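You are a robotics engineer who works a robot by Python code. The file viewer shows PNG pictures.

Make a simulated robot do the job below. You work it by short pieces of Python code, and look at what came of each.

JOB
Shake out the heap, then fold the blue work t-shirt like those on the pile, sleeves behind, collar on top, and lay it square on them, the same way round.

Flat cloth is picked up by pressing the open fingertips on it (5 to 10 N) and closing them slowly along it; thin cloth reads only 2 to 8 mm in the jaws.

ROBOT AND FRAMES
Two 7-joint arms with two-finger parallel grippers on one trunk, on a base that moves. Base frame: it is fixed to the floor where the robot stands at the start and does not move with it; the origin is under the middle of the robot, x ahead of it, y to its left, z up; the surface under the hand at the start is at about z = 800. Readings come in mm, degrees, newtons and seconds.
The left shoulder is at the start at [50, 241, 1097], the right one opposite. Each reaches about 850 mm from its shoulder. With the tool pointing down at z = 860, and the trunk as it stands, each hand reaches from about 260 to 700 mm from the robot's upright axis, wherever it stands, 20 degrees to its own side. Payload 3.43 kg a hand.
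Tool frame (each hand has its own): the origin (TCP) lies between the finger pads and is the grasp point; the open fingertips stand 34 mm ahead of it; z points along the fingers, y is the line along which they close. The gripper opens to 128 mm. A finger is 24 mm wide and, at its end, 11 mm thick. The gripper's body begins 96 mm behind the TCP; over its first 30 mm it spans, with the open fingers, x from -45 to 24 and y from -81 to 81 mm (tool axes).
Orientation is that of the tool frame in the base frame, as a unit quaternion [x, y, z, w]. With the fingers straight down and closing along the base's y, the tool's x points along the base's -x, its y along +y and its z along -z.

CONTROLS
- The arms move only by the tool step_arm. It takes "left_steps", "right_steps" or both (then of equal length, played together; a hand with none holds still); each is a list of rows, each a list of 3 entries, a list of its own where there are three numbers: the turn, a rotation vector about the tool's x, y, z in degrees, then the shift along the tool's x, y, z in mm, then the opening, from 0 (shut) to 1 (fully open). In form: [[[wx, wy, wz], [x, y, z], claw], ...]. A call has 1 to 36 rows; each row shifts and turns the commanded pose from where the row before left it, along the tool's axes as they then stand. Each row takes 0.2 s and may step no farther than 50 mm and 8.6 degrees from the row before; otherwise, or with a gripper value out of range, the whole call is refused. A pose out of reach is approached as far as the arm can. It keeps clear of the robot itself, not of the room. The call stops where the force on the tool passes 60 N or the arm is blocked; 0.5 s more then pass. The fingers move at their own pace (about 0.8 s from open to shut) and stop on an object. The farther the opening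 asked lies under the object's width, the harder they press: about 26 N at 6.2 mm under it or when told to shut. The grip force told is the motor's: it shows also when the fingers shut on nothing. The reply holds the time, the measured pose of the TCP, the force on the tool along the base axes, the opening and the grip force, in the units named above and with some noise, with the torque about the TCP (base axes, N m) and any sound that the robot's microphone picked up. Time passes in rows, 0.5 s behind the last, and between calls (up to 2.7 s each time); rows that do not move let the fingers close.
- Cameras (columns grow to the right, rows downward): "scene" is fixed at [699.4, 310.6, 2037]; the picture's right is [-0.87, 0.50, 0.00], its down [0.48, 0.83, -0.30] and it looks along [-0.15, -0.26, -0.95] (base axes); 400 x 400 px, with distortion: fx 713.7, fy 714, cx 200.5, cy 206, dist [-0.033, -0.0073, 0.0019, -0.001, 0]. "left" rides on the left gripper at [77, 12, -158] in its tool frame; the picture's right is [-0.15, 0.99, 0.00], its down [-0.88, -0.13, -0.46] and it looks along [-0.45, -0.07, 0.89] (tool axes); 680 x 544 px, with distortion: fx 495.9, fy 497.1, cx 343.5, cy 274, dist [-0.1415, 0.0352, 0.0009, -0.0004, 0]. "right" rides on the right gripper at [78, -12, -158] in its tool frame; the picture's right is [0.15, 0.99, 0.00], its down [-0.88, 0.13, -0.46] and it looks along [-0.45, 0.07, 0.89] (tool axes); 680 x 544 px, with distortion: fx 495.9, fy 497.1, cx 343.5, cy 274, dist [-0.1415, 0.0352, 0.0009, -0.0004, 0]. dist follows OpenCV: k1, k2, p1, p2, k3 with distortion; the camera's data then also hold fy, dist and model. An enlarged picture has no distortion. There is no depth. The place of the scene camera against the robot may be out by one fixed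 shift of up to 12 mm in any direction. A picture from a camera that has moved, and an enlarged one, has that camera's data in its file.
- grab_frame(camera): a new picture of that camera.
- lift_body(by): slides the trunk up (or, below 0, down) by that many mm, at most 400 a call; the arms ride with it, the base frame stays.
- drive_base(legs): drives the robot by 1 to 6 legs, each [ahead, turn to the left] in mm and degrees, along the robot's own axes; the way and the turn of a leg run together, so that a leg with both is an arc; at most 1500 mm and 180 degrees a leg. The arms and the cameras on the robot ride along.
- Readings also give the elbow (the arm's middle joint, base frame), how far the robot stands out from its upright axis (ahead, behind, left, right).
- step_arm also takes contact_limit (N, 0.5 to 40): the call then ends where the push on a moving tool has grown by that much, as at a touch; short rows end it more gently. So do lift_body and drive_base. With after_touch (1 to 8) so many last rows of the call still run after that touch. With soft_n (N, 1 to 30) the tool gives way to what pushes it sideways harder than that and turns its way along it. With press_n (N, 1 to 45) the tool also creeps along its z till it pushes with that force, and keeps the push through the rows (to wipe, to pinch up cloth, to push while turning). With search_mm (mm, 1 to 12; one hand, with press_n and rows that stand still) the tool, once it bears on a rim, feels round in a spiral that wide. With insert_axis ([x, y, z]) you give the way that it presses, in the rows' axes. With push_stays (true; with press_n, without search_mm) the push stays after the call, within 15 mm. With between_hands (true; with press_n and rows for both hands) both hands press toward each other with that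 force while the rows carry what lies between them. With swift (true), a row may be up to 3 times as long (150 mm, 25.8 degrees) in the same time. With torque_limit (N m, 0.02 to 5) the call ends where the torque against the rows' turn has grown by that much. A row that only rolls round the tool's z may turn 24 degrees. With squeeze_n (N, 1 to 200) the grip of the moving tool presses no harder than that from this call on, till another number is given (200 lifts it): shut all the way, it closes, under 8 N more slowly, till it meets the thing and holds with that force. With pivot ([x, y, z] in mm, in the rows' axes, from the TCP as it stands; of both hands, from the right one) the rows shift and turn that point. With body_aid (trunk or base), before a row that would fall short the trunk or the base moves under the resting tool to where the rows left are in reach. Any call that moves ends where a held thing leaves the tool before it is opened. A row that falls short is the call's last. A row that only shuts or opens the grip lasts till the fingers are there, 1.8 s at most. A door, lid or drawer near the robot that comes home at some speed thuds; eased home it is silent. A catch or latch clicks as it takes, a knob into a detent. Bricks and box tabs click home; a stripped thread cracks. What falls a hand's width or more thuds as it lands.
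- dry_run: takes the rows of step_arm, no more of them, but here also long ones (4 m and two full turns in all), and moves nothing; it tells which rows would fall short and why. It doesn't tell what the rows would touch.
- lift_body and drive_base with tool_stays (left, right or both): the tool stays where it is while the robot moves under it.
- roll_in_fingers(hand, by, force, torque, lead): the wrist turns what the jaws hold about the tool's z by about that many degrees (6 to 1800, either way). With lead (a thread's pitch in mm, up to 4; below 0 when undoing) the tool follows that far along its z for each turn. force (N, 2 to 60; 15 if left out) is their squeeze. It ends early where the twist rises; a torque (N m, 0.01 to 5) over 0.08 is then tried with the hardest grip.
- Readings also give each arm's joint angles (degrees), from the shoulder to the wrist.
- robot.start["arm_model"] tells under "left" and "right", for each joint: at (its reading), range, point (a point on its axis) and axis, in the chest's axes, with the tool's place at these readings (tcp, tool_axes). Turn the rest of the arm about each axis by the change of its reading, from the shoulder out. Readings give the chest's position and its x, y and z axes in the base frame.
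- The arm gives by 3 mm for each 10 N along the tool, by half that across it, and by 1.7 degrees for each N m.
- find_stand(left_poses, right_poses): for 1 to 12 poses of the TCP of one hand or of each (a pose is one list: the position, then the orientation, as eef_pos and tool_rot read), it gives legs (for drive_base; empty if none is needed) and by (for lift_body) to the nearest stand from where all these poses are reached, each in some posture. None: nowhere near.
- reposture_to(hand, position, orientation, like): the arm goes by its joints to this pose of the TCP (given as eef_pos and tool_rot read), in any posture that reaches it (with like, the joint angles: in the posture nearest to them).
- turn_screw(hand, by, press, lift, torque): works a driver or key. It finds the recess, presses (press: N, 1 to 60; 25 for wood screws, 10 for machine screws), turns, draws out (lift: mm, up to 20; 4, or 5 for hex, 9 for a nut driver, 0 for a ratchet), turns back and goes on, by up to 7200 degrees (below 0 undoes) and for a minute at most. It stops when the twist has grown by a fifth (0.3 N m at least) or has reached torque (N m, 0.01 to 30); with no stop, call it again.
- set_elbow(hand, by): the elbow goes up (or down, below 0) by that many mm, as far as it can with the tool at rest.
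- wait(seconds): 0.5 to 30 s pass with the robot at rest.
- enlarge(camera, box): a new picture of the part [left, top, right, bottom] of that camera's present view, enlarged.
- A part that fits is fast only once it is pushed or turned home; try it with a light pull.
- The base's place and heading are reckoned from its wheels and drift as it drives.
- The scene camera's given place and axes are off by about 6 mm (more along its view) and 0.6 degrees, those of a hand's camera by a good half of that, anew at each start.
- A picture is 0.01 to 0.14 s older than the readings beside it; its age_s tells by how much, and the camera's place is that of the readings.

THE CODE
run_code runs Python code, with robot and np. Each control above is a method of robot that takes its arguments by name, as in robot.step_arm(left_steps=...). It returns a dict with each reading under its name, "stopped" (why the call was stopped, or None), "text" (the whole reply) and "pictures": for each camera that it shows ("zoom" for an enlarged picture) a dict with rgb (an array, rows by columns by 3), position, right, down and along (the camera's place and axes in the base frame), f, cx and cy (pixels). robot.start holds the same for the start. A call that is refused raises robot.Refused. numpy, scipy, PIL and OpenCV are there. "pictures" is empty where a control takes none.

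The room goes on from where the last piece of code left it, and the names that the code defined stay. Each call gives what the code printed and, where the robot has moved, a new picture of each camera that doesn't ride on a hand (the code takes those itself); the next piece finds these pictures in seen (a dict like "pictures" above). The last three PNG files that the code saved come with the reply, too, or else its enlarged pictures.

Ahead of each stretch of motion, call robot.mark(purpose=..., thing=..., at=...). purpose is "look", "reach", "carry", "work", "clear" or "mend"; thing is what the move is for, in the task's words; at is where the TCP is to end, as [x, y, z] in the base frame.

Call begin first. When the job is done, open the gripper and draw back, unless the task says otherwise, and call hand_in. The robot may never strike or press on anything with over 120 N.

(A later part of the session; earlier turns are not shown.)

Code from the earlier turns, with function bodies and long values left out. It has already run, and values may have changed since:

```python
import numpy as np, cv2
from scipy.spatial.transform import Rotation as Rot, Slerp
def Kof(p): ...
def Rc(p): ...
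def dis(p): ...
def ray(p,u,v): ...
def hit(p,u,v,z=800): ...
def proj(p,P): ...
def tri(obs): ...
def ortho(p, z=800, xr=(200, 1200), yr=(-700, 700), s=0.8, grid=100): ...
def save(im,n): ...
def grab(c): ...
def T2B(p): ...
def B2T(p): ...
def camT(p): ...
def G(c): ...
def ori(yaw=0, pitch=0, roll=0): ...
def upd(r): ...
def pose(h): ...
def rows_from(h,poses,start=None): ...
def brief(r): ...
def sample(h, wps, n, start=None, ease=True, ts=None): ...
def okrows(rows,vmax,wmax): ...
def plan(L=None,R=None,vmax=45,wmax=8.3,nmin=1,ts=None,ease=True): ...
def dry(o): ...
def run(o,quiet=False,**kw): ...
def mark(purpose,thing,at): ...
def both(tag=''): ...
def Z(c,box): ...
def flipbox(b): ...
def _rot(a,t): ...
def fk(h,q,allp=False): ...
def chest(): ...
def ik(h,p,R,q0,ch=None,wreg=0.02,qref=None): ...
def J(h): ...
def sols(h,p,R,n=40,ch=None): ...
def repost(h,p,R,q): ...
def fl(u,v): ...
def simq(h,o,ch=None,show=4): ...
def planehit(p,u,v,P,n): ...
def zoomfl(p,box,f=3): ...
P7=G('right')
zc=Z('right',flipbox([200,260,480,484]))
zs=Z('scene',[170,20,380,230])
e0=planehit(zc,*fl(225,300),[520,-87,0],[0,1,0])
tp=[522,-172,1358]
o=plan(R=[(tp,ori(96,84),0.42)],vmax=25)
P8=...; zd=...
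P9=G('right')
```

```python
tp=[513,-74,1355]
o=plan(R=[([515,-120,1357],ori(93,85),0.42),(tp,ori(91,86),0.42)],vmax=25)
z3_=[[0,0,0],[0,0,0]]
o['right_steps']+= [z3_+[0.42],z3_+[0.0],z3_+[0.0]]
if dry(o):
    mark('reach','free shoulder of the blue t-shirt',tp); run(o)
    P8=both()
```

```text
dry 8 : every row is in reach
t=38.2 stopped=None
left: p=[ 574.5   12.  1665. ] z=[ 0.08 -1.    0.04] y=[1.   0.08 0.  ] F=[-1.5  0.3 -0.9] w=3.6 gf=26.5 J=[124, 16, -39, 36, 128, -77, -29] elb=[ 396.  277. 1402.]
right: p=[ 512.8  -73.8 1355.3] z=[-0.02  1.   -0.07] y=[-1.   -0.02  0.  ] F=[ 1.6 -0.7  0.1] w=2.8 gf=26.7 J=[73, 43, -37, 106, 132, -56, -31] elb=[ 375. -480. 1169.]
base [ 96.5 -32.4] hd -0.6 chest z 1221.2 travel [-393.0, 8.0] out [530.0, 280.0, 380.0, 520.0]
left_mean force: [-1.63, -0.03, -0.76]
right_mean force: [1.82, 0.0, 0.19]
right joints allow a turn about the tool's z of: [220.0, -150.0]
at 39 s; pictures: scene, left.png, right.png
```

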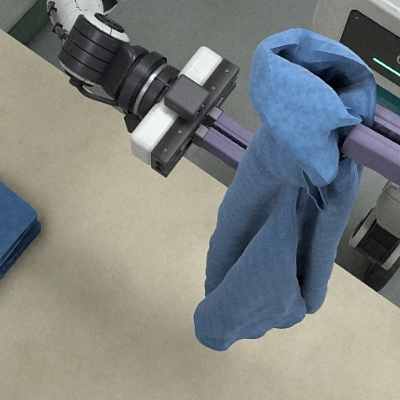

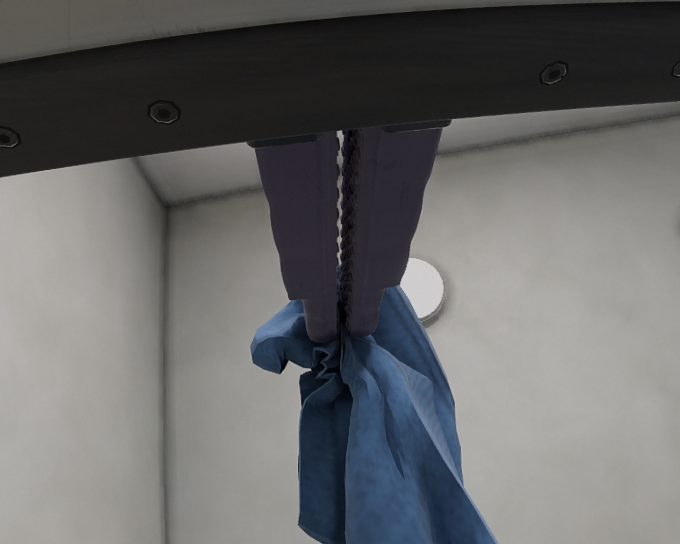

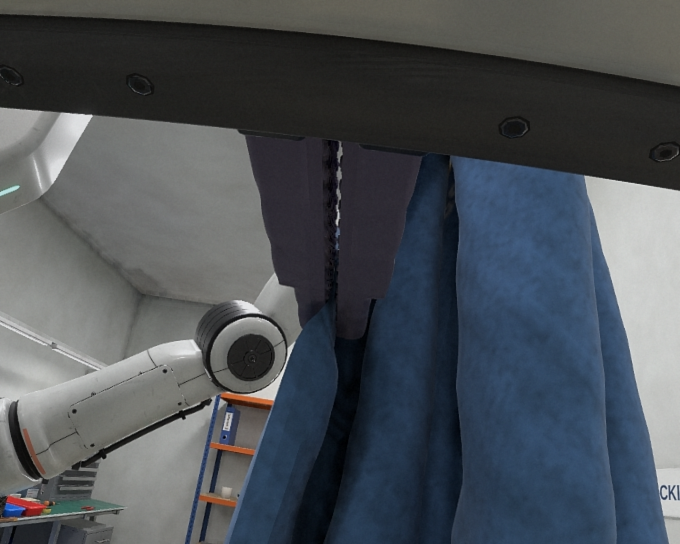

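```python
L=[([592,140,1570],ori(-85,88),0),([605,135,1420],ori(-85,82),0)]
R=[([535,-140,1490],ori(82,80),0),([572,-95,1650],ori(72,80),0)]
o=plan(L=L,R=R,ts=[0.5,1],vmax=34)
simq('left',o); simq('right',o)
if dry(o):
    mark('work','shake out the heap: pass the blue t-shirt to the right hand',R[-1][0]); run(o)
    P8=both()
```

```text
left 3 [ 586.  114. 1614.] [118.  27. -37.  40. 130. -87. -32.] 0.0 [ 396.  336. 1367.]
left 7 [ 598.  140. 1517.] [103.  37. -36.  58. 132. -86. -33.] 0.0 [ 400.  383. 1293.]
left 11 [ 605.  135. 1420.] [ 88.  43. -35.  73. 133. -82. -37.] 0.0 [ 388.  411. 1229.]
right 3 [ 525. -128. 1433.] [ 88.  46. -36.  95. 133. -67. -23.] 0.0 [ 372. -490. 1228.]
right 7 [ 548. -134. 1551.] [111.  36. -42.  72. 126. -76. -16.] 0.0 [ 384. -446. 1327.]
right 11 [ 572.  -95. 1650.] [130.  18. -48.  39. 119. -81. -19.] 0.0 [ 367. -360. 1425.]
dry 12 : every row is in reach
t=42.7 stopped=None
left: p=[ 604.9  134.1 1421.6] z=[ 0.08 -0.99 -0.13] y=[ 1.    0.09 -0.01] F=[ 0.6 -1.4  4.6] w=3.6 gf=26.4 J=[88, 43, -34, 72, 133, -82, -37] elb=[ 389.  410. 1229.]
right: p=[ 570.8  -94.4 1649.1] z=[ 0.31  0.94 -0.18] y=[-0.95  0.31 -0.  ] F=[ 1.8  3.  -6.6] w=2.8 gf=26.4 J=[130, 18, -47, 40, 118, -82, -18] elb=[ 368. -359. 1424.]
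base [ 96.5 -32.4] hd -0.6 chest z 1221.1 travel [-393.0, 8.0] out [560.0, 280.0, 520.0, 390.0]
left joints allow a turn about the tool's z of: [140.0, -220.0]
right joints allow a turn about the tool's z of: [200.0, -150.0]
at 43 s; pictures: scene, left.png, right.png
```

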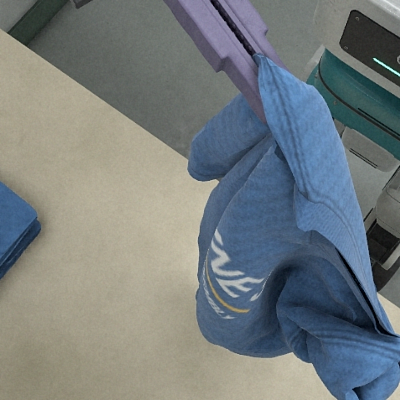

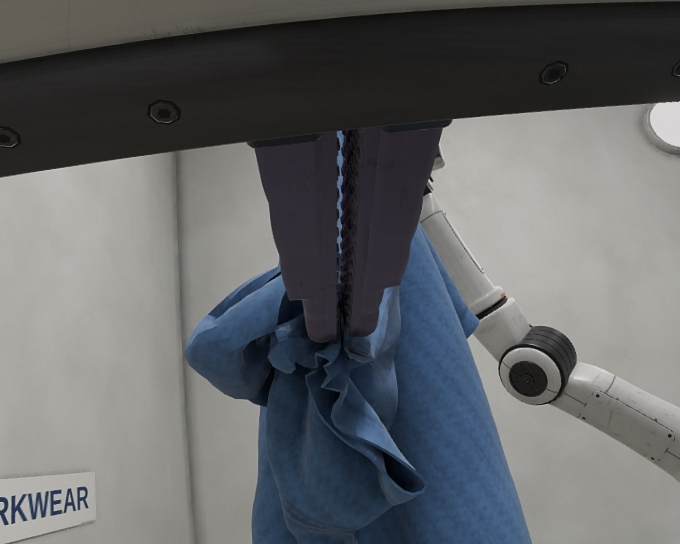

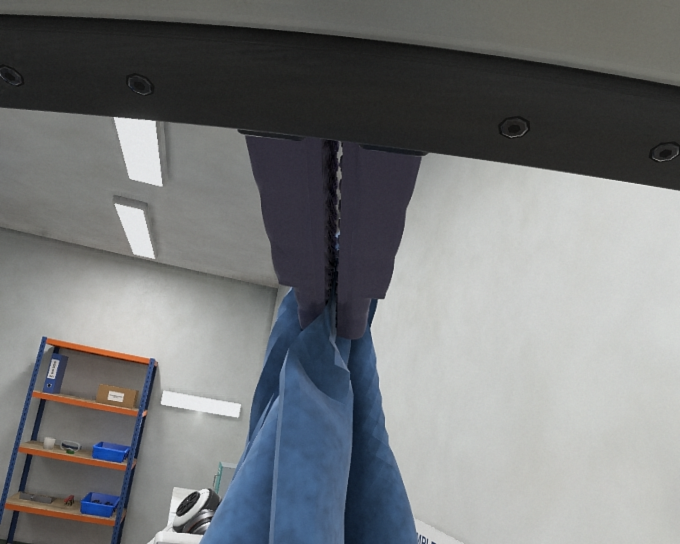

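```python
r=upd(robot.wait(seconds=0.5)); brief(r)
p_,R_=pose('left')
assert r['left_gripper_width']<10
tp=[610,330,1290]
o=plan(L=[(p_+np.array([0,-6,4]),R_,0.7),([607,200,1400],ori(-86,80),0.9),(tp,ori(-90,72),1.0)],ts=[0.3,0.55,1],vmax=40)
simq('left',o)
if dry(o):
    mark('clear','collar of the blue t-shirt',tp); run(o)
    P8=both()
```

```text
t=46.2 stopped=None
left: p=[ 604.2  134.5 1421.6] z=[ 0.08 -0.99 -0.13] y=[ 1.    0.08 -0.01] F=[ 0.5 -0.6  4.9] w=3.6 gf=26.0 J=[88, 43, -34, 73, 133, -82, -37] elb=[ 389.  411. 1228.]
right: p=[ 570.8  -94.4 1649.2] z=[ 0.31  0.94 -0.18] y=[-0.95  0.31 -0.  ] F=[ 1.8  2.9 -6.2] w=2.8 gf=25.4 J=[130, 18, -47, 40, 118, -82, -18] elb=[ 368. -360. 1424.]
base [ 96.5 -32.4] hd -0.6 chest z 1221.1 travel [-393.0, 8.0] out [560.0, 280.0, 520.0, 390.0]
left_mean force: [0.88, -0.42, 5.05]
right_mean force: [0.65, 3.38, -6.15]
left 3 [ 604.  128. 1426.] [ 88.  43. -35.  73. 133. -81. -36.] 0.0 [ 391.  407. 1231.]
left 7 [ 608.  243. 1373.] [  89.   48.  -34.   57.  134. -102.  -49.] 0.0 [ 371.  429. 1232.]
left 11 [ 610.  330. 1290.] [ 100.   54.  -72.   38.  151. -113.  -75.] 0.1 [ 348.  447. 1263.]
dry 12 : every row is in reach
t=49.6 stopped=None
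left: p=[ 609.7  331.7 1290.3] z=[ 0.01 -0.95 -0.32] y=[1.   0.01 0.  ] F=[0.1 1.7 1. ] w=127.6 gf=0.1 J=[95, 53, -56, 38, 141, -115, -71] elb=[ 353.  443. 1250.]
right: p=[ 570.7  -95.2 1650. ] z=[ 0.31  0.94 -0.17] y=[-0.95  0.31 -0.  ] F=[ 0.6  0.6 -1.5] w=2.8 gf=26.4 J=[130, 19, -46, 41, 118, -81, -18] elb=[ 369. -361. 1423.]
base [ 96.5 -32.4] hd -0.6 chest z 1222.3 travel [-393.0, 8.0] out [590.0, 280.0, 640.0, 400.0]
left joints allow a turn about the tool's z of: [100.0, -250.0]
at 50 s; pictures: scene, left.png, right.png
```

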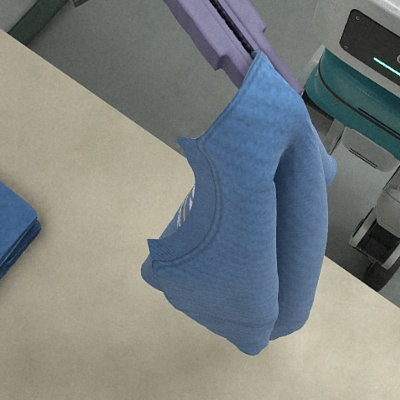

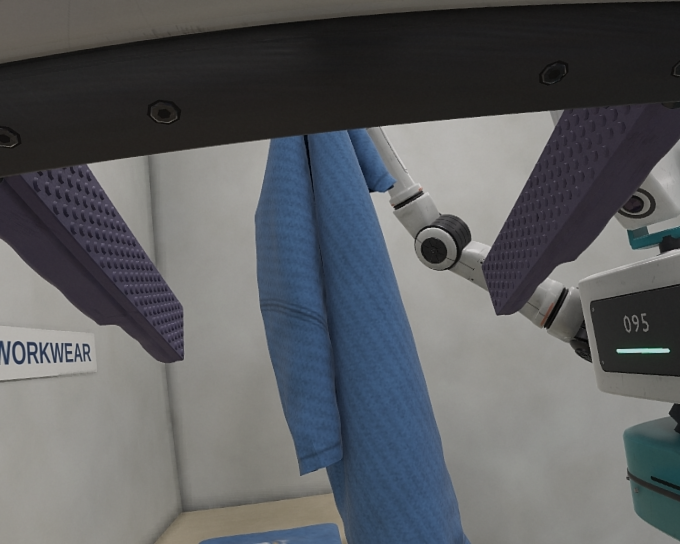

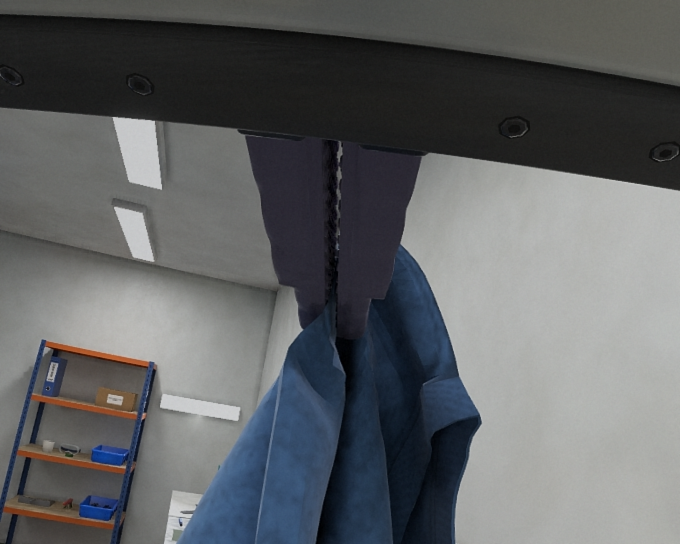

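```python
P8=G('left'); save(P8['rgb'][::-1,::-1].copy(),'left.png')
za=Z('left',flipbox([160,160,420,368])); save(za['rgb'][::-1,::-1].copy(),'z1.png')
zs=Z('scene',[120,120,360,360]); save(cv2.resize(zs['rgb'],(1000,1000),interpolation=cv2.INTER_CUBIC),'z3.png')
```

```text
at 52 s; pictures: left.png, z1.png, z3.png
```

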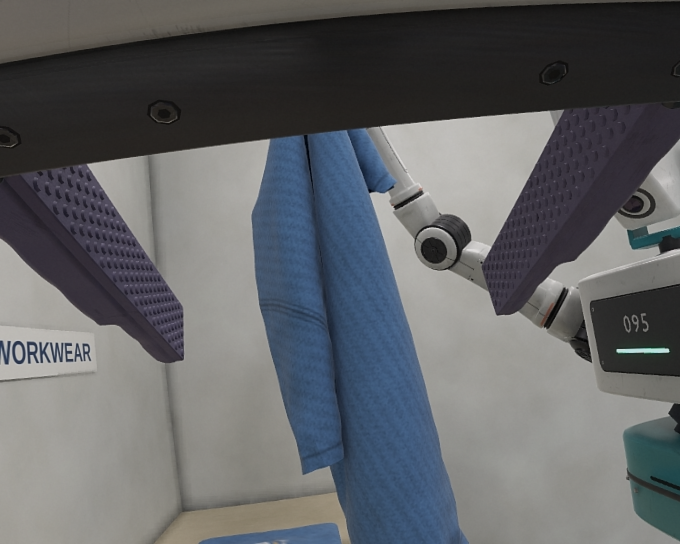

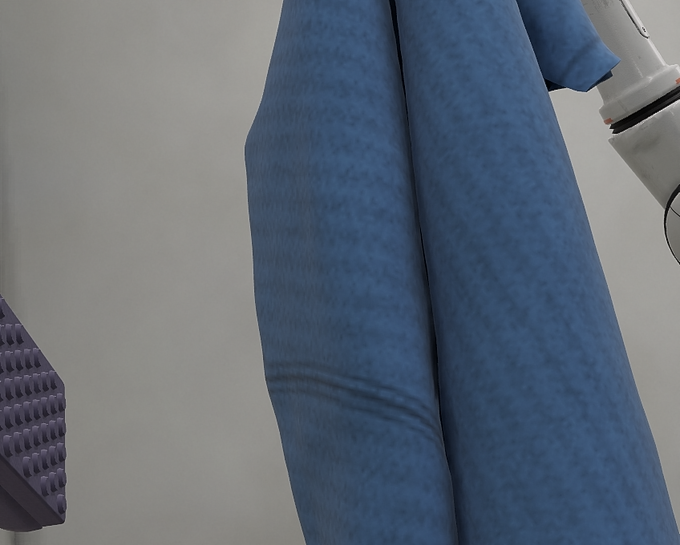

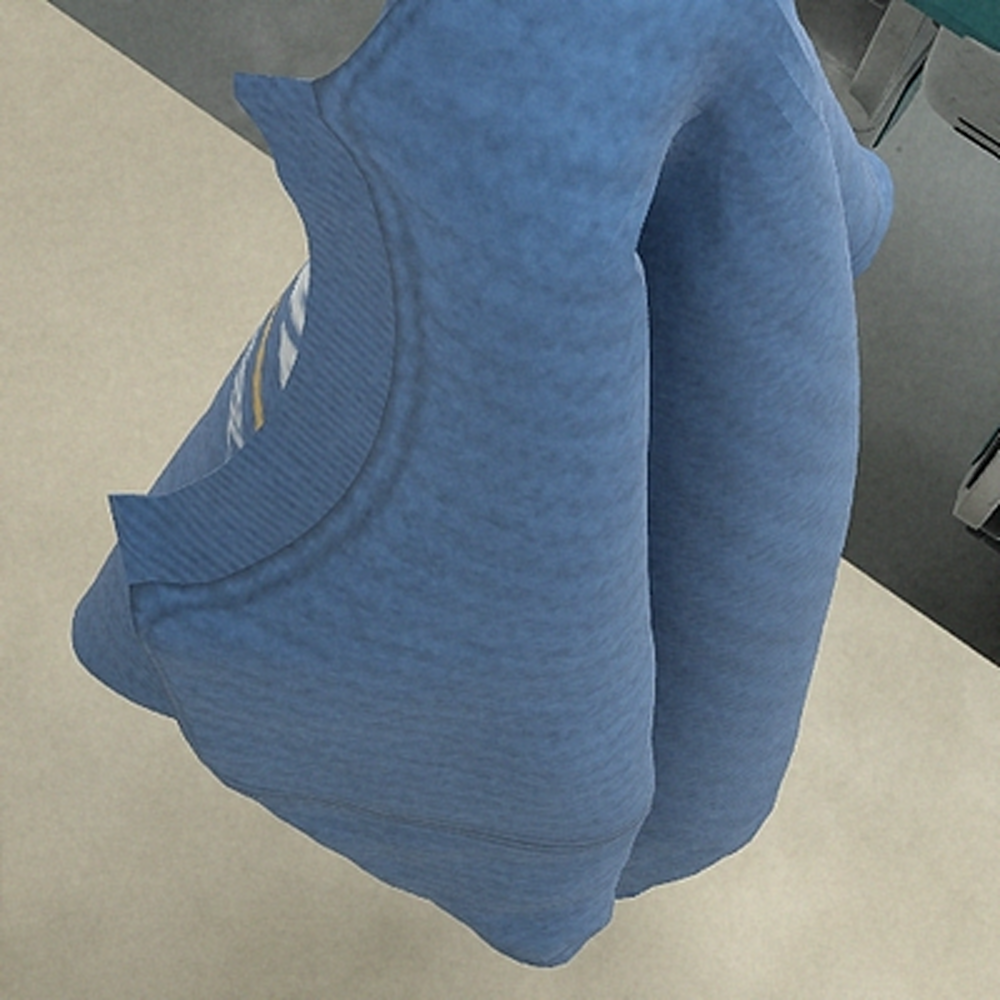

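```python
print('junc',tri([(za,*fl(267,384)),(zs,222*.4,783*.4)]))
print('seam inner',tri([(za,*fl(400,410)),(zs,610*.4,845*.4)]))
print('seam mid',tri([(za,*fl(335,384)),(zs,450*.4,828*.4)]))
print('collar',tri([(za,*fl(246,147)),(zs,110*.4,495*.4)]))
print('collar b',tri([(za,*fl(246,147)),(zs,130*.4,585*.4)]))
```

```text
junc (array([ 684.07152913,  -83.02152052, 1321.9276338 ]), [np.float64(4.12371713546892), np.float64(4.123717135468794)])
seam inner (array([6.30140375e+02, 1.05864840e+00, 1.29561655e+03]), [np.float64(9.728435983696262), np.float64(9.728435983696224)])
seam mid (array([ 654.53130137,  -32.86555568, 1312.71612794]), [np.float64(8.18372160429271), np.float64(8.1837216042925)])
collar (array([ 674.37064095, -120.49664109, 1447.20857155]), [np.float64(6.071940762907961), np.float64(6.071940762907969)])
collar b (array([ 679.54392111, -107.09151987, 1442.37152215]), [np.float64(0.4777269457592583), np.float64(0.47772694575934926)])
at 52 s; pictures: none, as the robot has not moved
```

```python
def rz(a): return Rot.from_euler('z',a,degrees=True)
print('head',tri([(P7,*fl(145,256)),(P9,*fl(158,178))]))
L=[([570,300,1190],ori(-82,70),0.9),([520,250,1090],ori(-72,66),0.8)]
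R=[([580,-110,1645],ori(72,84)*rz(70),0),([585,-120,1645],ori(72,86)*rz(140),0)]
o=plan(L=L,R=R,ts=[0.5,1],vmax=34,wmax=8.4)
simq('left',o); simq('right',o); dry(o)
```

```text
head (array([ 460.94117617, -206.1848983 , 1376.21285226]), [np.float64(2.6372584591220987), np.float64(2.63725845912189)])
left 3 [ 599.  324. 1260.] [  87.   61.  -56.   53.  145. -106.  -70.] 0.0 [ 321.  469. 1224.]
left 7 [ 582.  311. 1219.] [ 77.  70. -56.  69. 148. -94. -72.] 0.0 [ 276.  493. 1206.]
left 11 [ 562.  293. 1173.] [ 68.  79. -58.  84. 152. -81. -76.] 0.0 [ 228.  509. 1205.]
left 15 [ 541.  272. 1129.] [ 62.  87. -62.  97. 154. -68. -79.] 0.0 [ 189.  517. 1216.]
left 19 [ 523.  254. 1096.] [ 59.  92. -66. 106. 155. -58. -82.] 0.0 [ 166.  518. 1226.]
left 20 [ 520.  250. 1090.] [ 58.  93. -66. 108. 155. -56. -83.] 0.0 [ 162.  519. 1228.]
right 3 [ 574. -100. 1648.] [129.  20. -48.  42. 120. -80.   2.] 0.0 [ 371. -368. 1418.]
right 7 [ 578. -106. 1646.] [128.  22. -49.  44. 123. -77.  30.] 0.0 [ 372. -379. 1411.]
right 11 [ 581. -112. 1645.] [127.  24. -52.  46. 126. -75.  62.] 0.0 [ 370. -389. 1407.]
right 15 [ 583. -117. 1645.] [128.  26. -55.  46. 130. -73.  91.] 0.0 [ 368. -395. 1407.]
right 19 [ 585. -120. 1645.] [128.  27. -58.  47. 132. -72. 113.] 0.0 [ 365. -400. 1406.]
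right 20 [ 585. -120. 1645.] [128.  27. -58.  48. 133. -71. 118.] 0.0 [ 364. -402. 1406.]
dry 21 : every row is in reach
at 52 s; pictures: scene
```

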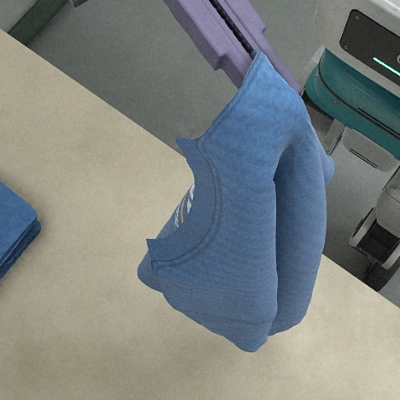

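```python
mark('reach','hem corner of the blue t-shirt',L[-1][0]); run(o)
upd(robot.wait(seconds=1.0))
P8=both()
```

```text
t=57.1 stopped=None
left: p=[ 520.3  250.4 1089.9] z=[ 0.28 -0.87 -0.41] y=[ 0.95  0.31 -0.  ] F=[ 0.5 -1.2  2.3] w=101.6 gf=0.1 J=[53, 93, -61, 108, 156, -56, -83] elb=[ 163.  519. 1229.]
right: p=[ 585.6 -120.6 1645.1] z=[ 0.31  0.95 -0.07] y=[ 0.74 -0.19  0.65] F=[ 2.2 -0.1 -0.8] w=2.8 gf=25.6 J=[128, 27, -58, 47, 133, -72, 117] elb=[ 365. -400. 1406.]
base [ 96.5 -32.4] hd -0.6 chest z 1221.8 travel [-393.0, 8.0] out [520.0, 280.0, 610.0, 430.0]
left joints allow a turn about the tool's z of: [90.0, -250.0]
right joints allow a turn about the tool's z of: [60.0, -290.0]
at 58 s; pictures: scene, left.png, right.png
```

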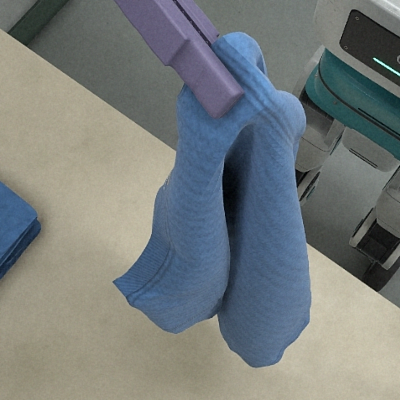

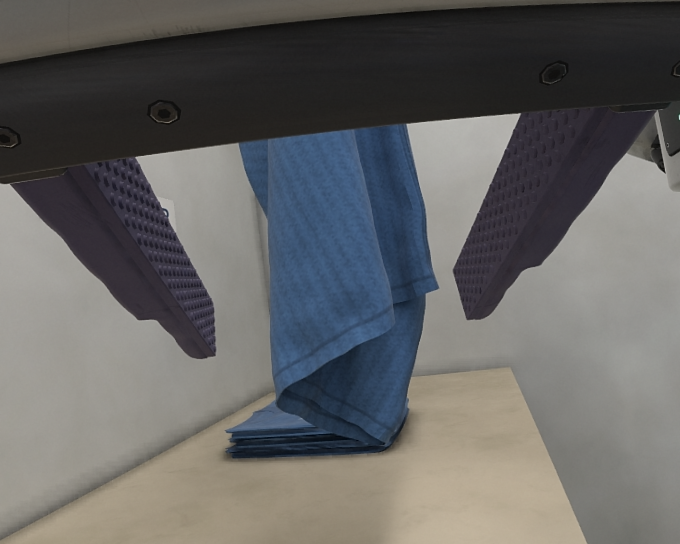

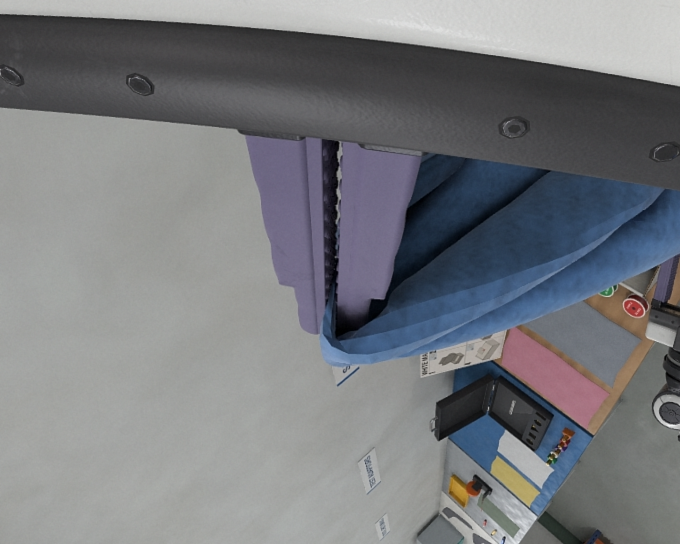

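```python
P8=G('left'); save(P8['rgb'][::-1,::-1].copy(),'left.png')
za=Z('left',flipbox([330,210,480,330])); save(za['rgb'][::-1,::-1].copy(),'z1.png')
zb=Z('left',flipbox([220,260,470,460])); save(zb['rgb'][::-1,::-1].copy(),'z2.png')
for vv in (0,-50,-100,-150,-200): 
    X=planehit(P8,*fl(438,290),[0,vv,0],[0,1,0]); print(X.round(),np.linalg.norm(X-[595,-90,1643]).round(),proj(G('scene'),X).round(), planehit(P8,*fl(388,447),[0,vv,0],[0,1,0]).round())
```

```text
[ 497.    0. 1076.] 582.0 [[311. 262.]] [557.   0. 947.]
[ 500.  -50. 1075.] 577.0 [[281. 242.]] [567. -50. 931.]
[ 502. -100. 1074.] 576.0 [[250. 223.]] [ 576. -100.  914.]
[ 505. -150. 1073.] 580.0 [[220. 205.]] [ 586. -150.  898.]
[ 507. -200. 1072.] 588.0 [[191. 186.]] [ 595. -200.  881.]
at 60 s; pictures: left.png, z1.png, z2.png
```

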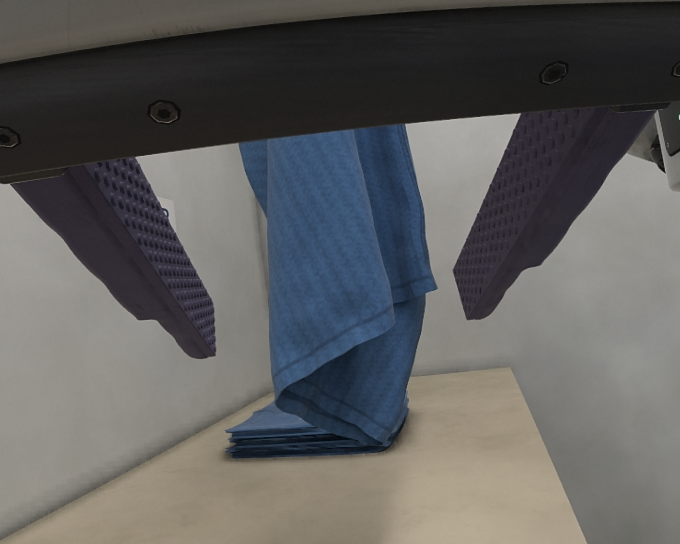

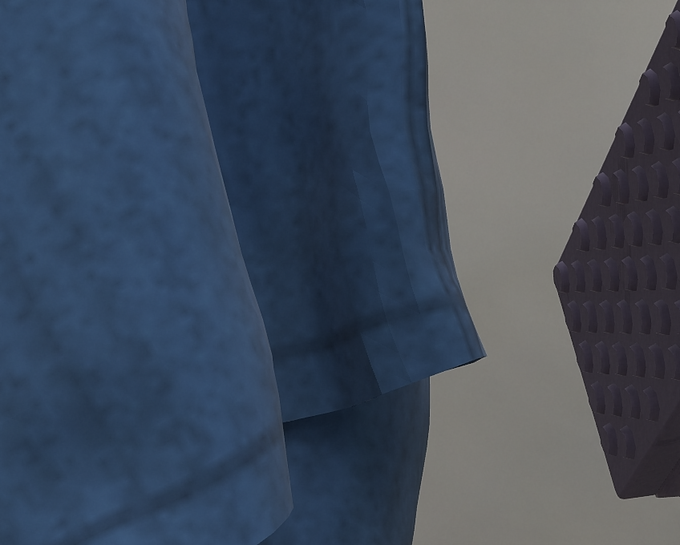

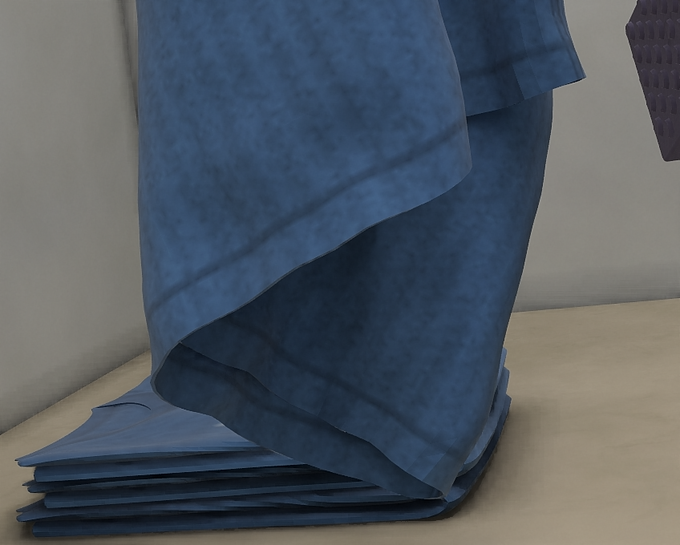

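```python
L=[([600,135,1090],ori(-62,74),0.65)]
R=[([690,-150,1640],ori(12,88)*rz(145),0)]
o=plan(L=L,R=R,vmax=30,wmax=6)
simq('left',o); simq('right',o)
if dry(o):
    mark('reach','hem corner of the blue t-shirt',L[-1][0]); run(o)
    upd(robot.wait(seconds=1.5))
    P8=both()
```

```text
left 3 [ 542.  219. 1090.] [ 53.  89. -60. 110. 153. -48. -79.] 0.0 [ 181.  518. 1215.]
left 7 [ 571.  177. 1090.] [ 54.  82. -61. 112. 148. -37. -72.] 0.0 [ 210.  512. 1194.]
left 11 [ 596.  141. 1090.] [ 56.  76. -64. 113. 141. -29. -66.] 0.0 [ 239.  503. 1177.]
left 12 [ 600.  135. 1090.] [ 57.  75. -64. 113. 140. -28. -64.] 0.0 [ 244.  502. 1174.]
right 3 [ 614. -128. 1644.] [131.  32. -66.  60. 121. -59. 133.] 0.0 [ 347. -425. 1407.]
right 7 [ 652. -139. 1642.] [139.  32. -81.  68.  98. -50. 161.] 0.0 [ 322. -425. 1430.]
right 11 [ 685. -148. 1640.] [ 168.   14. -140.   64.  131.  -30.  170.] 7.6 [ 226. -338. 1516.]
right 12 [ 690. -150. 1640.] [ 168.   10. -144.   61.  135.  -30.  170.] 12.7 [ 228. -319. 1519.]
dry 13 : right hand would fall short: row 13 (row 13: joint 1, 7 at its end (1 is at the shoulder); short by 4.0 mm and 3.0 degrees; another posture of the arm reaches the last pose; with body_aid the robot looks for a place from which the rows are in reach)
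at 60 s; pictures: scene
```

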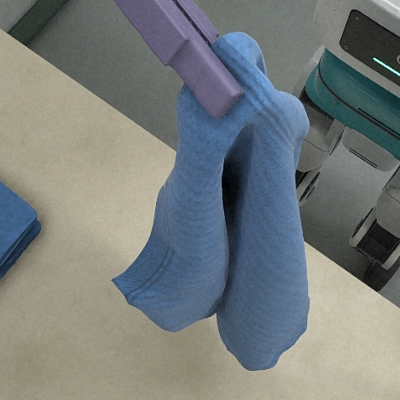

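```python
for yaw,pit,rl in [(15,88,115),(18,95,130),(22,100,135)]:
    R=[([690,-160,1640],ori(yaw,pit)*rz(rl),0)]
    o=plan(L=L,R=R,vmax=30,wmax=6); print(yaw,pit,rl); simq('right',o,show=6); dry(o)
```

```text
15 88 115
right 5 [ 633. -138. 1643.] [135.  31. -71.  59. 112. -60. 128.] 0.0 [ 338. -418. 1422.]
right 11 [ 685. -158. 1640.] [143.  28. -88.  66.  83. -54. 150.] 0.0 [ 319. -401. 1449.]
right 12 [ 690. -160. 1640.] [143.  27. -89.  67.  79. -54. 153.] 0.0 [ 318. -397. 1451.]
dry 13 : every row is in reach
18 95 130
right 5 [ 638. -140. 1643.] [133.  34. -72.  66. 109. -51. 138.] 0.0 [ 338. -435. 1408.]
right 11 [ 690. -160. 1640.] [132.  30. -74.  74.  64. -54. 170.] 0.0 [ 350. -416. 1412.]
dry 12 : every row is in reach
22 100 135
right 5 [ 644. -142. 1642.] [131.  36. -72.  70. 107. -45. 141.] 0.0 [ 339. -445. 1399.]
right 10 [ 690. -160. 1640.] [119.  30. -57.  78.  55. -54. 170.] 0.0 [ 384. -415. 1367.]
dry 11 : every row is in reach
at 60 s; pictures: scene
```

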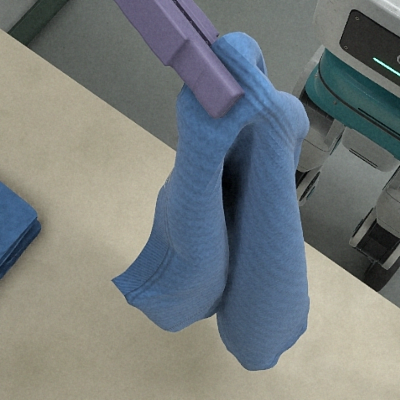

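```python
R=[([690,-160,1640],ori(15,88)*rz(118),0)]
o=plan(L=L,R=R,vmax=30,wmax=6)
if dry(o):
    mark('reach','hem corner of the blue t-shirt',L[-1][0]); run(o)
    upd(robot.wait(seconds=1.0))
    P8=both()
```

```text
dry 13 : every row is in reach
t=63.1 stopped=None
left: p=[ 599.9  135.4 1090.8] z=[ 0.45 -0.85 -0.28] y=[0.88 0.47 0.  ] F=[-0.9  0.   1.1] w=82.6 gf=0.1 J=[60, 75, -68, 113, 142, -27, -66] elb=[ 244.  503. 1179.]
right: p=[ 690.  -159.7 1639.5] z=[ 0.97  0.26 -0.04] y=[ 0.15 -0.45  0.88] F=[ 0.9  2.2 -1. ] w=2.8 gf=26.5 J=[145, 26, -92, 66, 81, -53, 156] elb=[ 313. -396. 1456.]
base [ 96.5 -32.4] hd -0.6 chest z 1221.6 travel [-393.0, 8.0] out [630.0, 280.0, 600.0, 430.0]
left joints allow a turn about the tool's z of: [120.0, -250.0]
right joints allow a turn about the tool's z of: [10.0, -320.0]
at 64 s; pictures: scene, left.png, right.png
```

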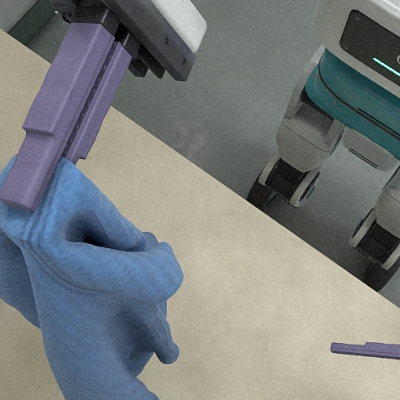

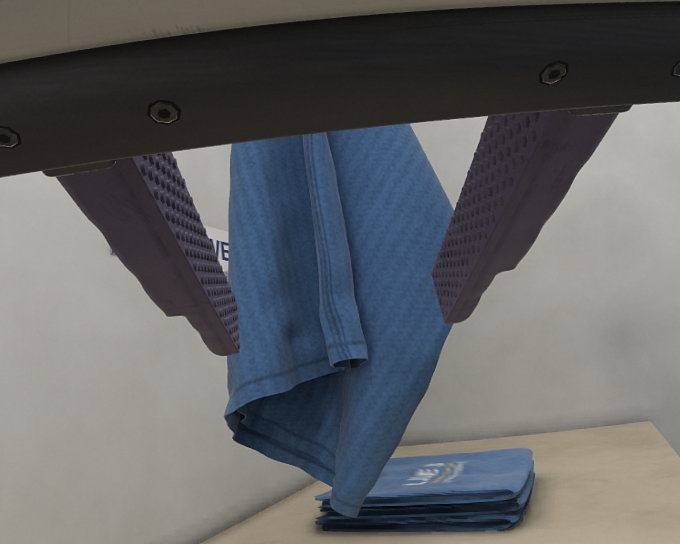

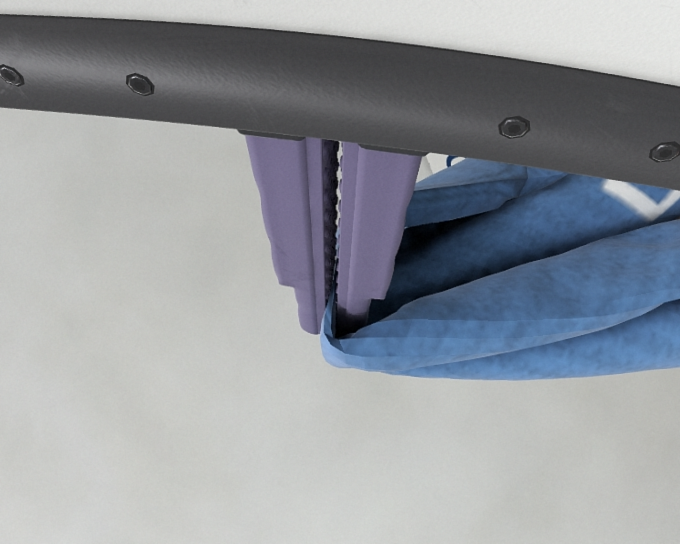

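```python
P8=G('left'); save(P8['rgb'][::-1,::-1].copy(),'left.png')
za=Z('left',flipbox([260,270,420,398])); save(za['rgb'][::-1,::-1].copy(),'z1.png')
zs=Z('scene',[100,270,230,400]); im=cv2.resize(zs['rgb'],(800,800),interpolation=cv2.INTER_CUBIC)
for vv in (20,0,-20,-40,-60,-80,-100,-120,-140): 
    X=planehit(P8,*fl(354,360),[0,vv,0],[0,1,0]); uv=proj(zs,X)[0]*2; print(X.round(),uv.round()); cv2.circle(im,tuple(int(a) for a in uv),3,(255,0,0),-1)
save(im,'z3.png')
```

```text
[ 648.   20. 1062.] [981. 559.]
[ 656.    0. 1062.] [883. 536.]
[ 665.  -20. 1062.] [786. 513.]
[ 674.  -40. 1062.] [688. 490.]
[ 683.  -60. 1062.] [591. 467.]
[ 691.  -80. 1062.] [495. 444.]
[ 700. -100. 1063.] [398. 422.]
[ 709. -120. 1063.] [302. 399.]
[ 718. -140. 1063.] [206. 377.]
at 67 s; pictures: left.png, z1.png, z3.png
```

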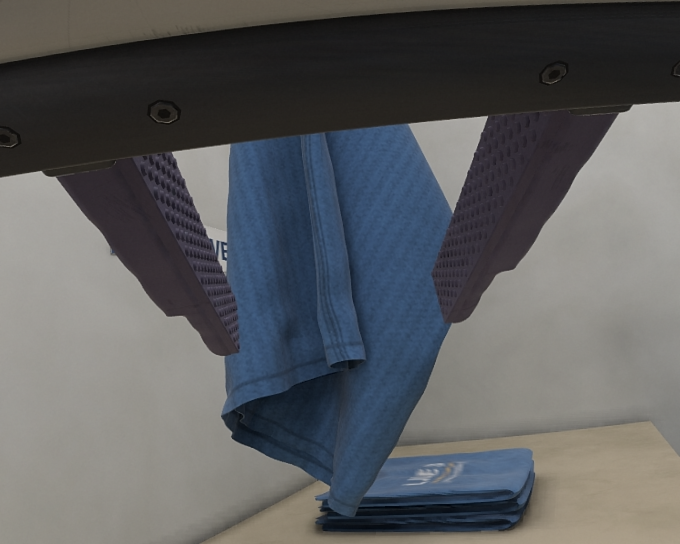

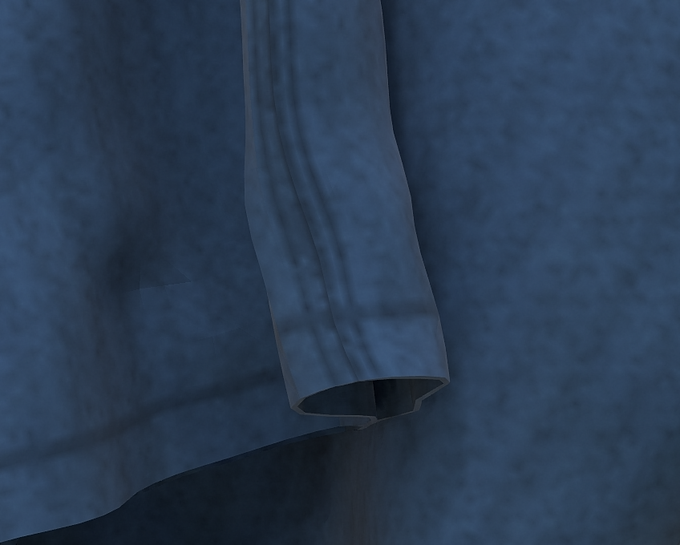

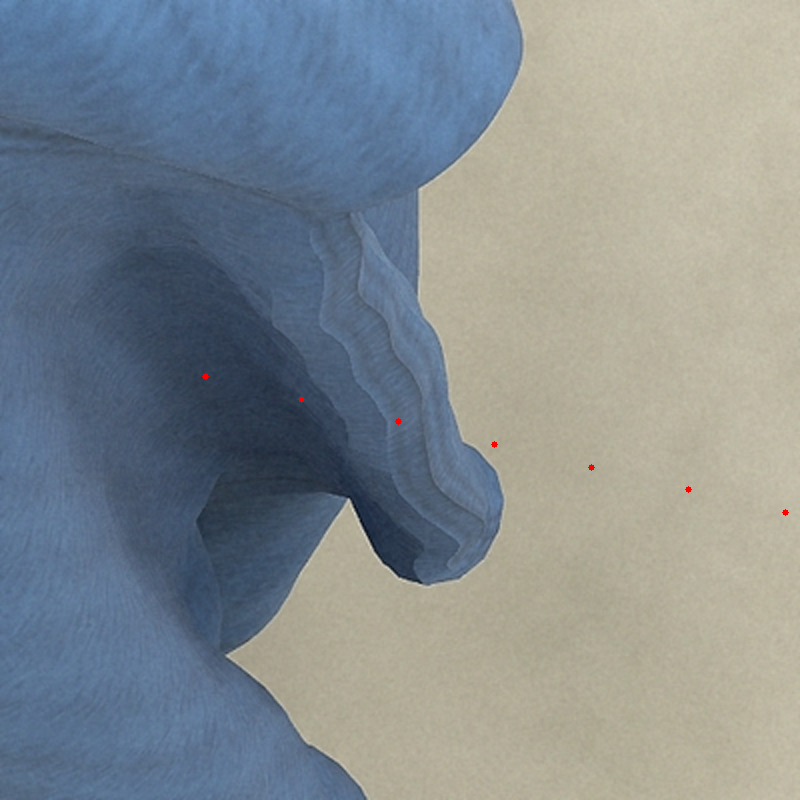

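```python
X,e=tri([(za,*fl(362,381)),(zs,480/2,545/2)]); print(X,e)
Rl=ori(-64,84); zl_=Rl.apply([0,0,1])
tp=np.array([697,-76,1085])-zl_*85
o=plan(L=[(tp,Rl,0.52)],vmax=32)
if dry(o):
    mark('reach','hem corner of the blue t-shirt',[697,-76,1085]); run(o)
    P9=G('left'); save(P9['rgb'][::-1,::-1].copy(),'left.png')
    zb=Z('left',flipbox([240,270,460,446])); save(zb['rgb'][::-1,::-1].copy(),'z1.png')
```

```text
[ 704.21354327  -72.38225264 1063.09019418] [np.float64(7.1188845832787235), np.float64(7.118884583278624)]
dry 6 : every row is in reach
t=68.5 stopped=None
left: p=[ 6.5970e+02 -7.0000e-01  1.0933e+03] z=[ 0.44 -0.89 -0.1 ] y=[0.9  0.44 0.01] F=[1.  0.6 2.6] w=66.0 gf=0.1 J=[61, 49, -71, 102, 136, -15, -66] elb=[ 349.  428. 1122.]
right: p=[ 690.1 -159.7 1639. ] z=[ 0.97  0.26 -0.04] y=[ 0.15 -0.45  0.88] F=[ 1.   1.6 -0.7] w=2.8 gf=25.9 J=[145, 26, -92, 66, 82, -53, 156] elb=[ 313. -396. 1456.]
base [ 96.5 -32.4] hd -0.6 chest z 1221.7 travel [-393.0, 8.0] out [630.0, 280.0, 530.0, 430.0]
left joints allow a turn about the tool's z of: [130.0, -260.0]
at 69 s; pictures: scene, left.png, z1.png
```

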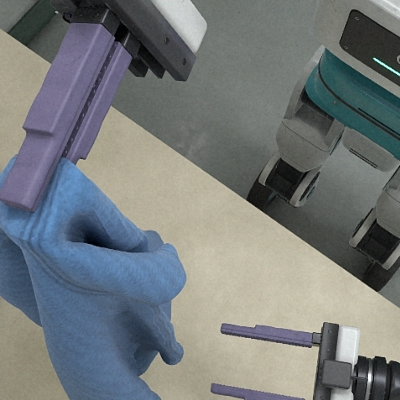

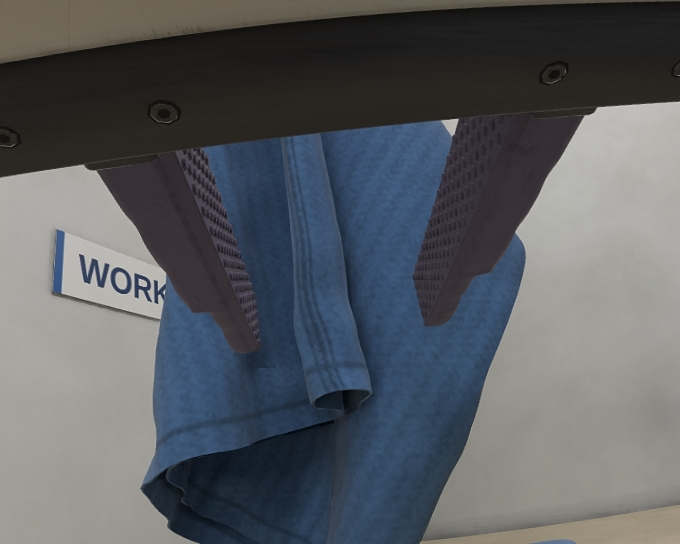

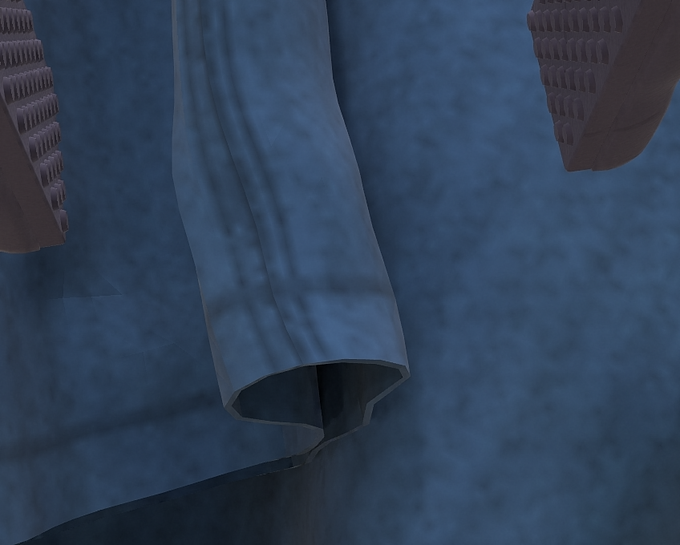

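```python
np.set_printoptions(suppress=True,precision=2)
S=G('scene'); p_,R_=pose('left')
t1=p_+R_.apply([0,-38,34]); t2=p_+R_.apply([0,38,34])
print(t1,hit(S,221,329,t1[2]),t2,hit(S,211,390,t2[2]))
print('corner',hit(S,183,356,1063), tri([(za,*fl(362,381)),(zb,*fl(306,364))]), planehit(zb,*fl(306,364),[0,-76,0],[0,1,0]))
off=(t1+t2)/2-(hit(S,221,329,t1[2])+hit(S,211,390,t2[2]))/2; print(off)
C=hit(S,183,356,1063)+off; C=planehit(zb,*fl(306,364),C,zl_); print(C)
tp=C+np.array([0,0,22])+zl_*3
Rl=ori(-64,87)
o=plan(L=[(tp,Rl,0.5)],vmax=25)
o['left_steps']+= [z3_+[0.5],z3_+[0.0],z3_+[0.0]]
if dry(o) and np.linalg.norm(C-[698,-76,1063])<15:
    mark('reach','hem corner of the blue t-shirt',tp); run(o)
    P9=G('left'); save(P9['rgb'][::-1,::-1].copy(),'left.png')
```

```text
[ 640.46  -47.77 1089.49] [ 647.61  -45.02 1089.49] [ 708.73  -14.38 1089.98] [ 718.44   -9.17 1089.98]
corner [ 703.85  -66.18 1063.  ] (array([ 691.73,  -62.26, 1063.6 ]), [np.float64(0.01872260911833056), np.float64(0.018722609118117104)]) [ 697.72  -76.   1065.47]
[-8.42 -3.98  0.  ]
[ 695.28  -70.43 1064.71]
dry 7 : every row is in reach
t=75.4 stopped=None
left: p=[ 695.7  -73.5 1086.7] z=[ 0.43 -0.9  -0.05] y=[0.9  0.43 0.  ] F=[ 0.  -1.   0.7] w=3.0 gf=7.1 J=[60, 33, -69, 89, 132, -15, -67] elb=[ 391.  361. 1092.]
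right: p=[ 690.1 -159.8 1639.1] z=[ 0.97  0.26 -0.04] y=[ 0.15 -0.45  0.88] F=[ 0.6  1.6 -1.1] w=2.8 gf=26.2 J=[145, 26, -92, 66, 82, -53, 156] elb=[ 313. -396. 1456.]
base [ 96.5 -32.4] hd -0.6 chest z 1221.7 travel [-393.0, 8.0] out [630.0, 280.0, 470.0, 430.0]
left_mean force: [0.38, -0.97, 0.72]
right_mean force: [-0.1, 1.74, -1.09]
left joints allow a turn about the tool's z of: [120.0, -260.0]
at 75 s; pictures: scene, left.png
```

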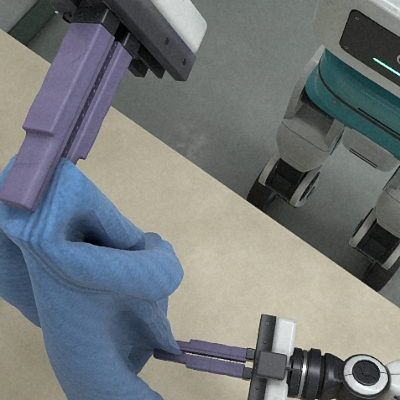

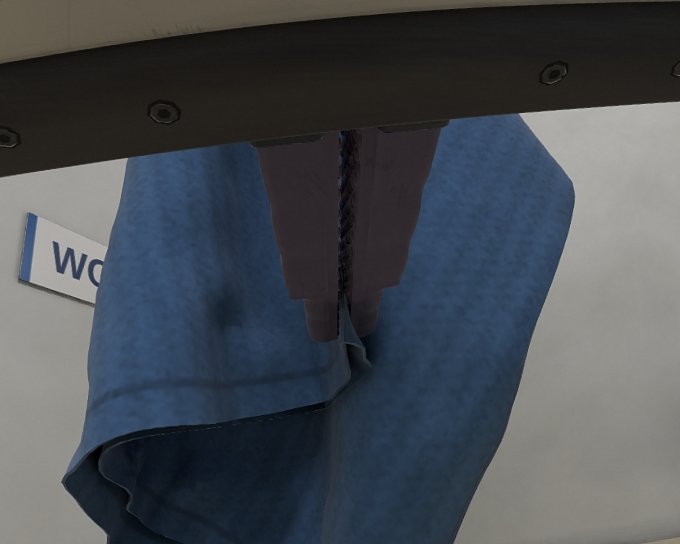

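```python
L=[([705,105,1230],ori(-52,86)*rz(35),0),([700,225,1520],ori(-25,85)*rz(88),0)]
R=[([700,-270,1600],ori(24,88)*rz(122),0),([700,-350,1520],ori(32,88)*rz(125),0)]
o=plan(L=L,R=R,ts=[0.48,1],vmax=42,wmax=8)
simq('left',o); simq('right',o)
if dry(o):
    mark('work','shake out the blue t-shirt: spread it',L[-1][0]); run(o)
    P8=both()
zs=Z('scene',[240,60,400,290]); save(cv2.resize(zs['rgb'],None,fx=2,fy=2,interpolation=cv2.INTER_CUBIC),'z3.png')
```

```text
left 3 [ 701.    7. 1132.] [ 65.  46. -69.  97. 128. -15. -69.] 0.0 [ 365.  417. 1131.]
left 7 [ 705.  100. 1224.] [ 75.  59. -67. 102. 122. -19. -71.] 0.0 [ 325.  464. 1183.]
left 11 [ 704.  174. 1357.] [ 99.  64. -70. 101.  96. -34. -59.] 0.0 [ 305.  478. 1252.]
left 15 [ 701.  219. 1493.] [116.  57. -68.  89.  88. -51. -70.] 0.0 [ 319.  456. 1309.]
left 16 [ 700.  225. 1520.] [119.  55. -68.  85.  87. -53. -73.] 0.0 [ 322.  449. 1322.]
right 3 [ 696. -209. 1627.] [142.  35. -90.  69.  87. -51. 148.] 0.0 [ 312. -435. 1431.]
right 7 [ 700. -267. 1602.] [136.  44. -85.  71.  96. -48. 136.] 0.0 [ 309. -477. 1394.]
right 11 [ 700. -315. 1565.] [130.  52. -81.  73. 105. -47. 124.] 0.0 [ 301. -509. 1356.]
right 15 [ 700. -345. 1527.] [124.  58. -78.  75. 113. -47. 115.] 0.0 [ 292. -529. 1326.]
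right 16 [ 700. -350. 1520.] [123.  59. -78.  75. 114. -46. 113.] 0.0 [ 290. -532. 1320.]
dry 17 : every row is in reach
t=79.3 stopped=None
left: p=[ 701.3  224.5 1521.3] z=[ 0.9  -0.42 -0.09] y=[ 0.1 -0.   1. ] F=[-1.  -1.1  0.6] w=3.2 gf=7.4 J=[123, 55, -74, 85, 89, -51, -72] elb=[ 314.  449. 1332.]
right: p=[ 699.7 -349.8 1520.7] z=[ 0.85  0.53 -0.04] y=[ 0.33 -0.47  0.82] F=[2.6 1.  1.9] w=2.8 gf=25.8 J=[124, 59, -79, 75, 115, -46, 114] elb=[ 289. -532. 1323.]
base [ 96.5 -32.4] hd -0.6 chest z 1222.2 travel [-393.0, 8.0] out [640.0, 280.0, 550.0, 560.0]
left joints allow a turn about the tool's z of: [100.0, -240.0]
right joints allow a turn about the tool's z of: [60.0, -290.0]
at 80 s; pictures: scene, left.png, right.png, z3.png
```

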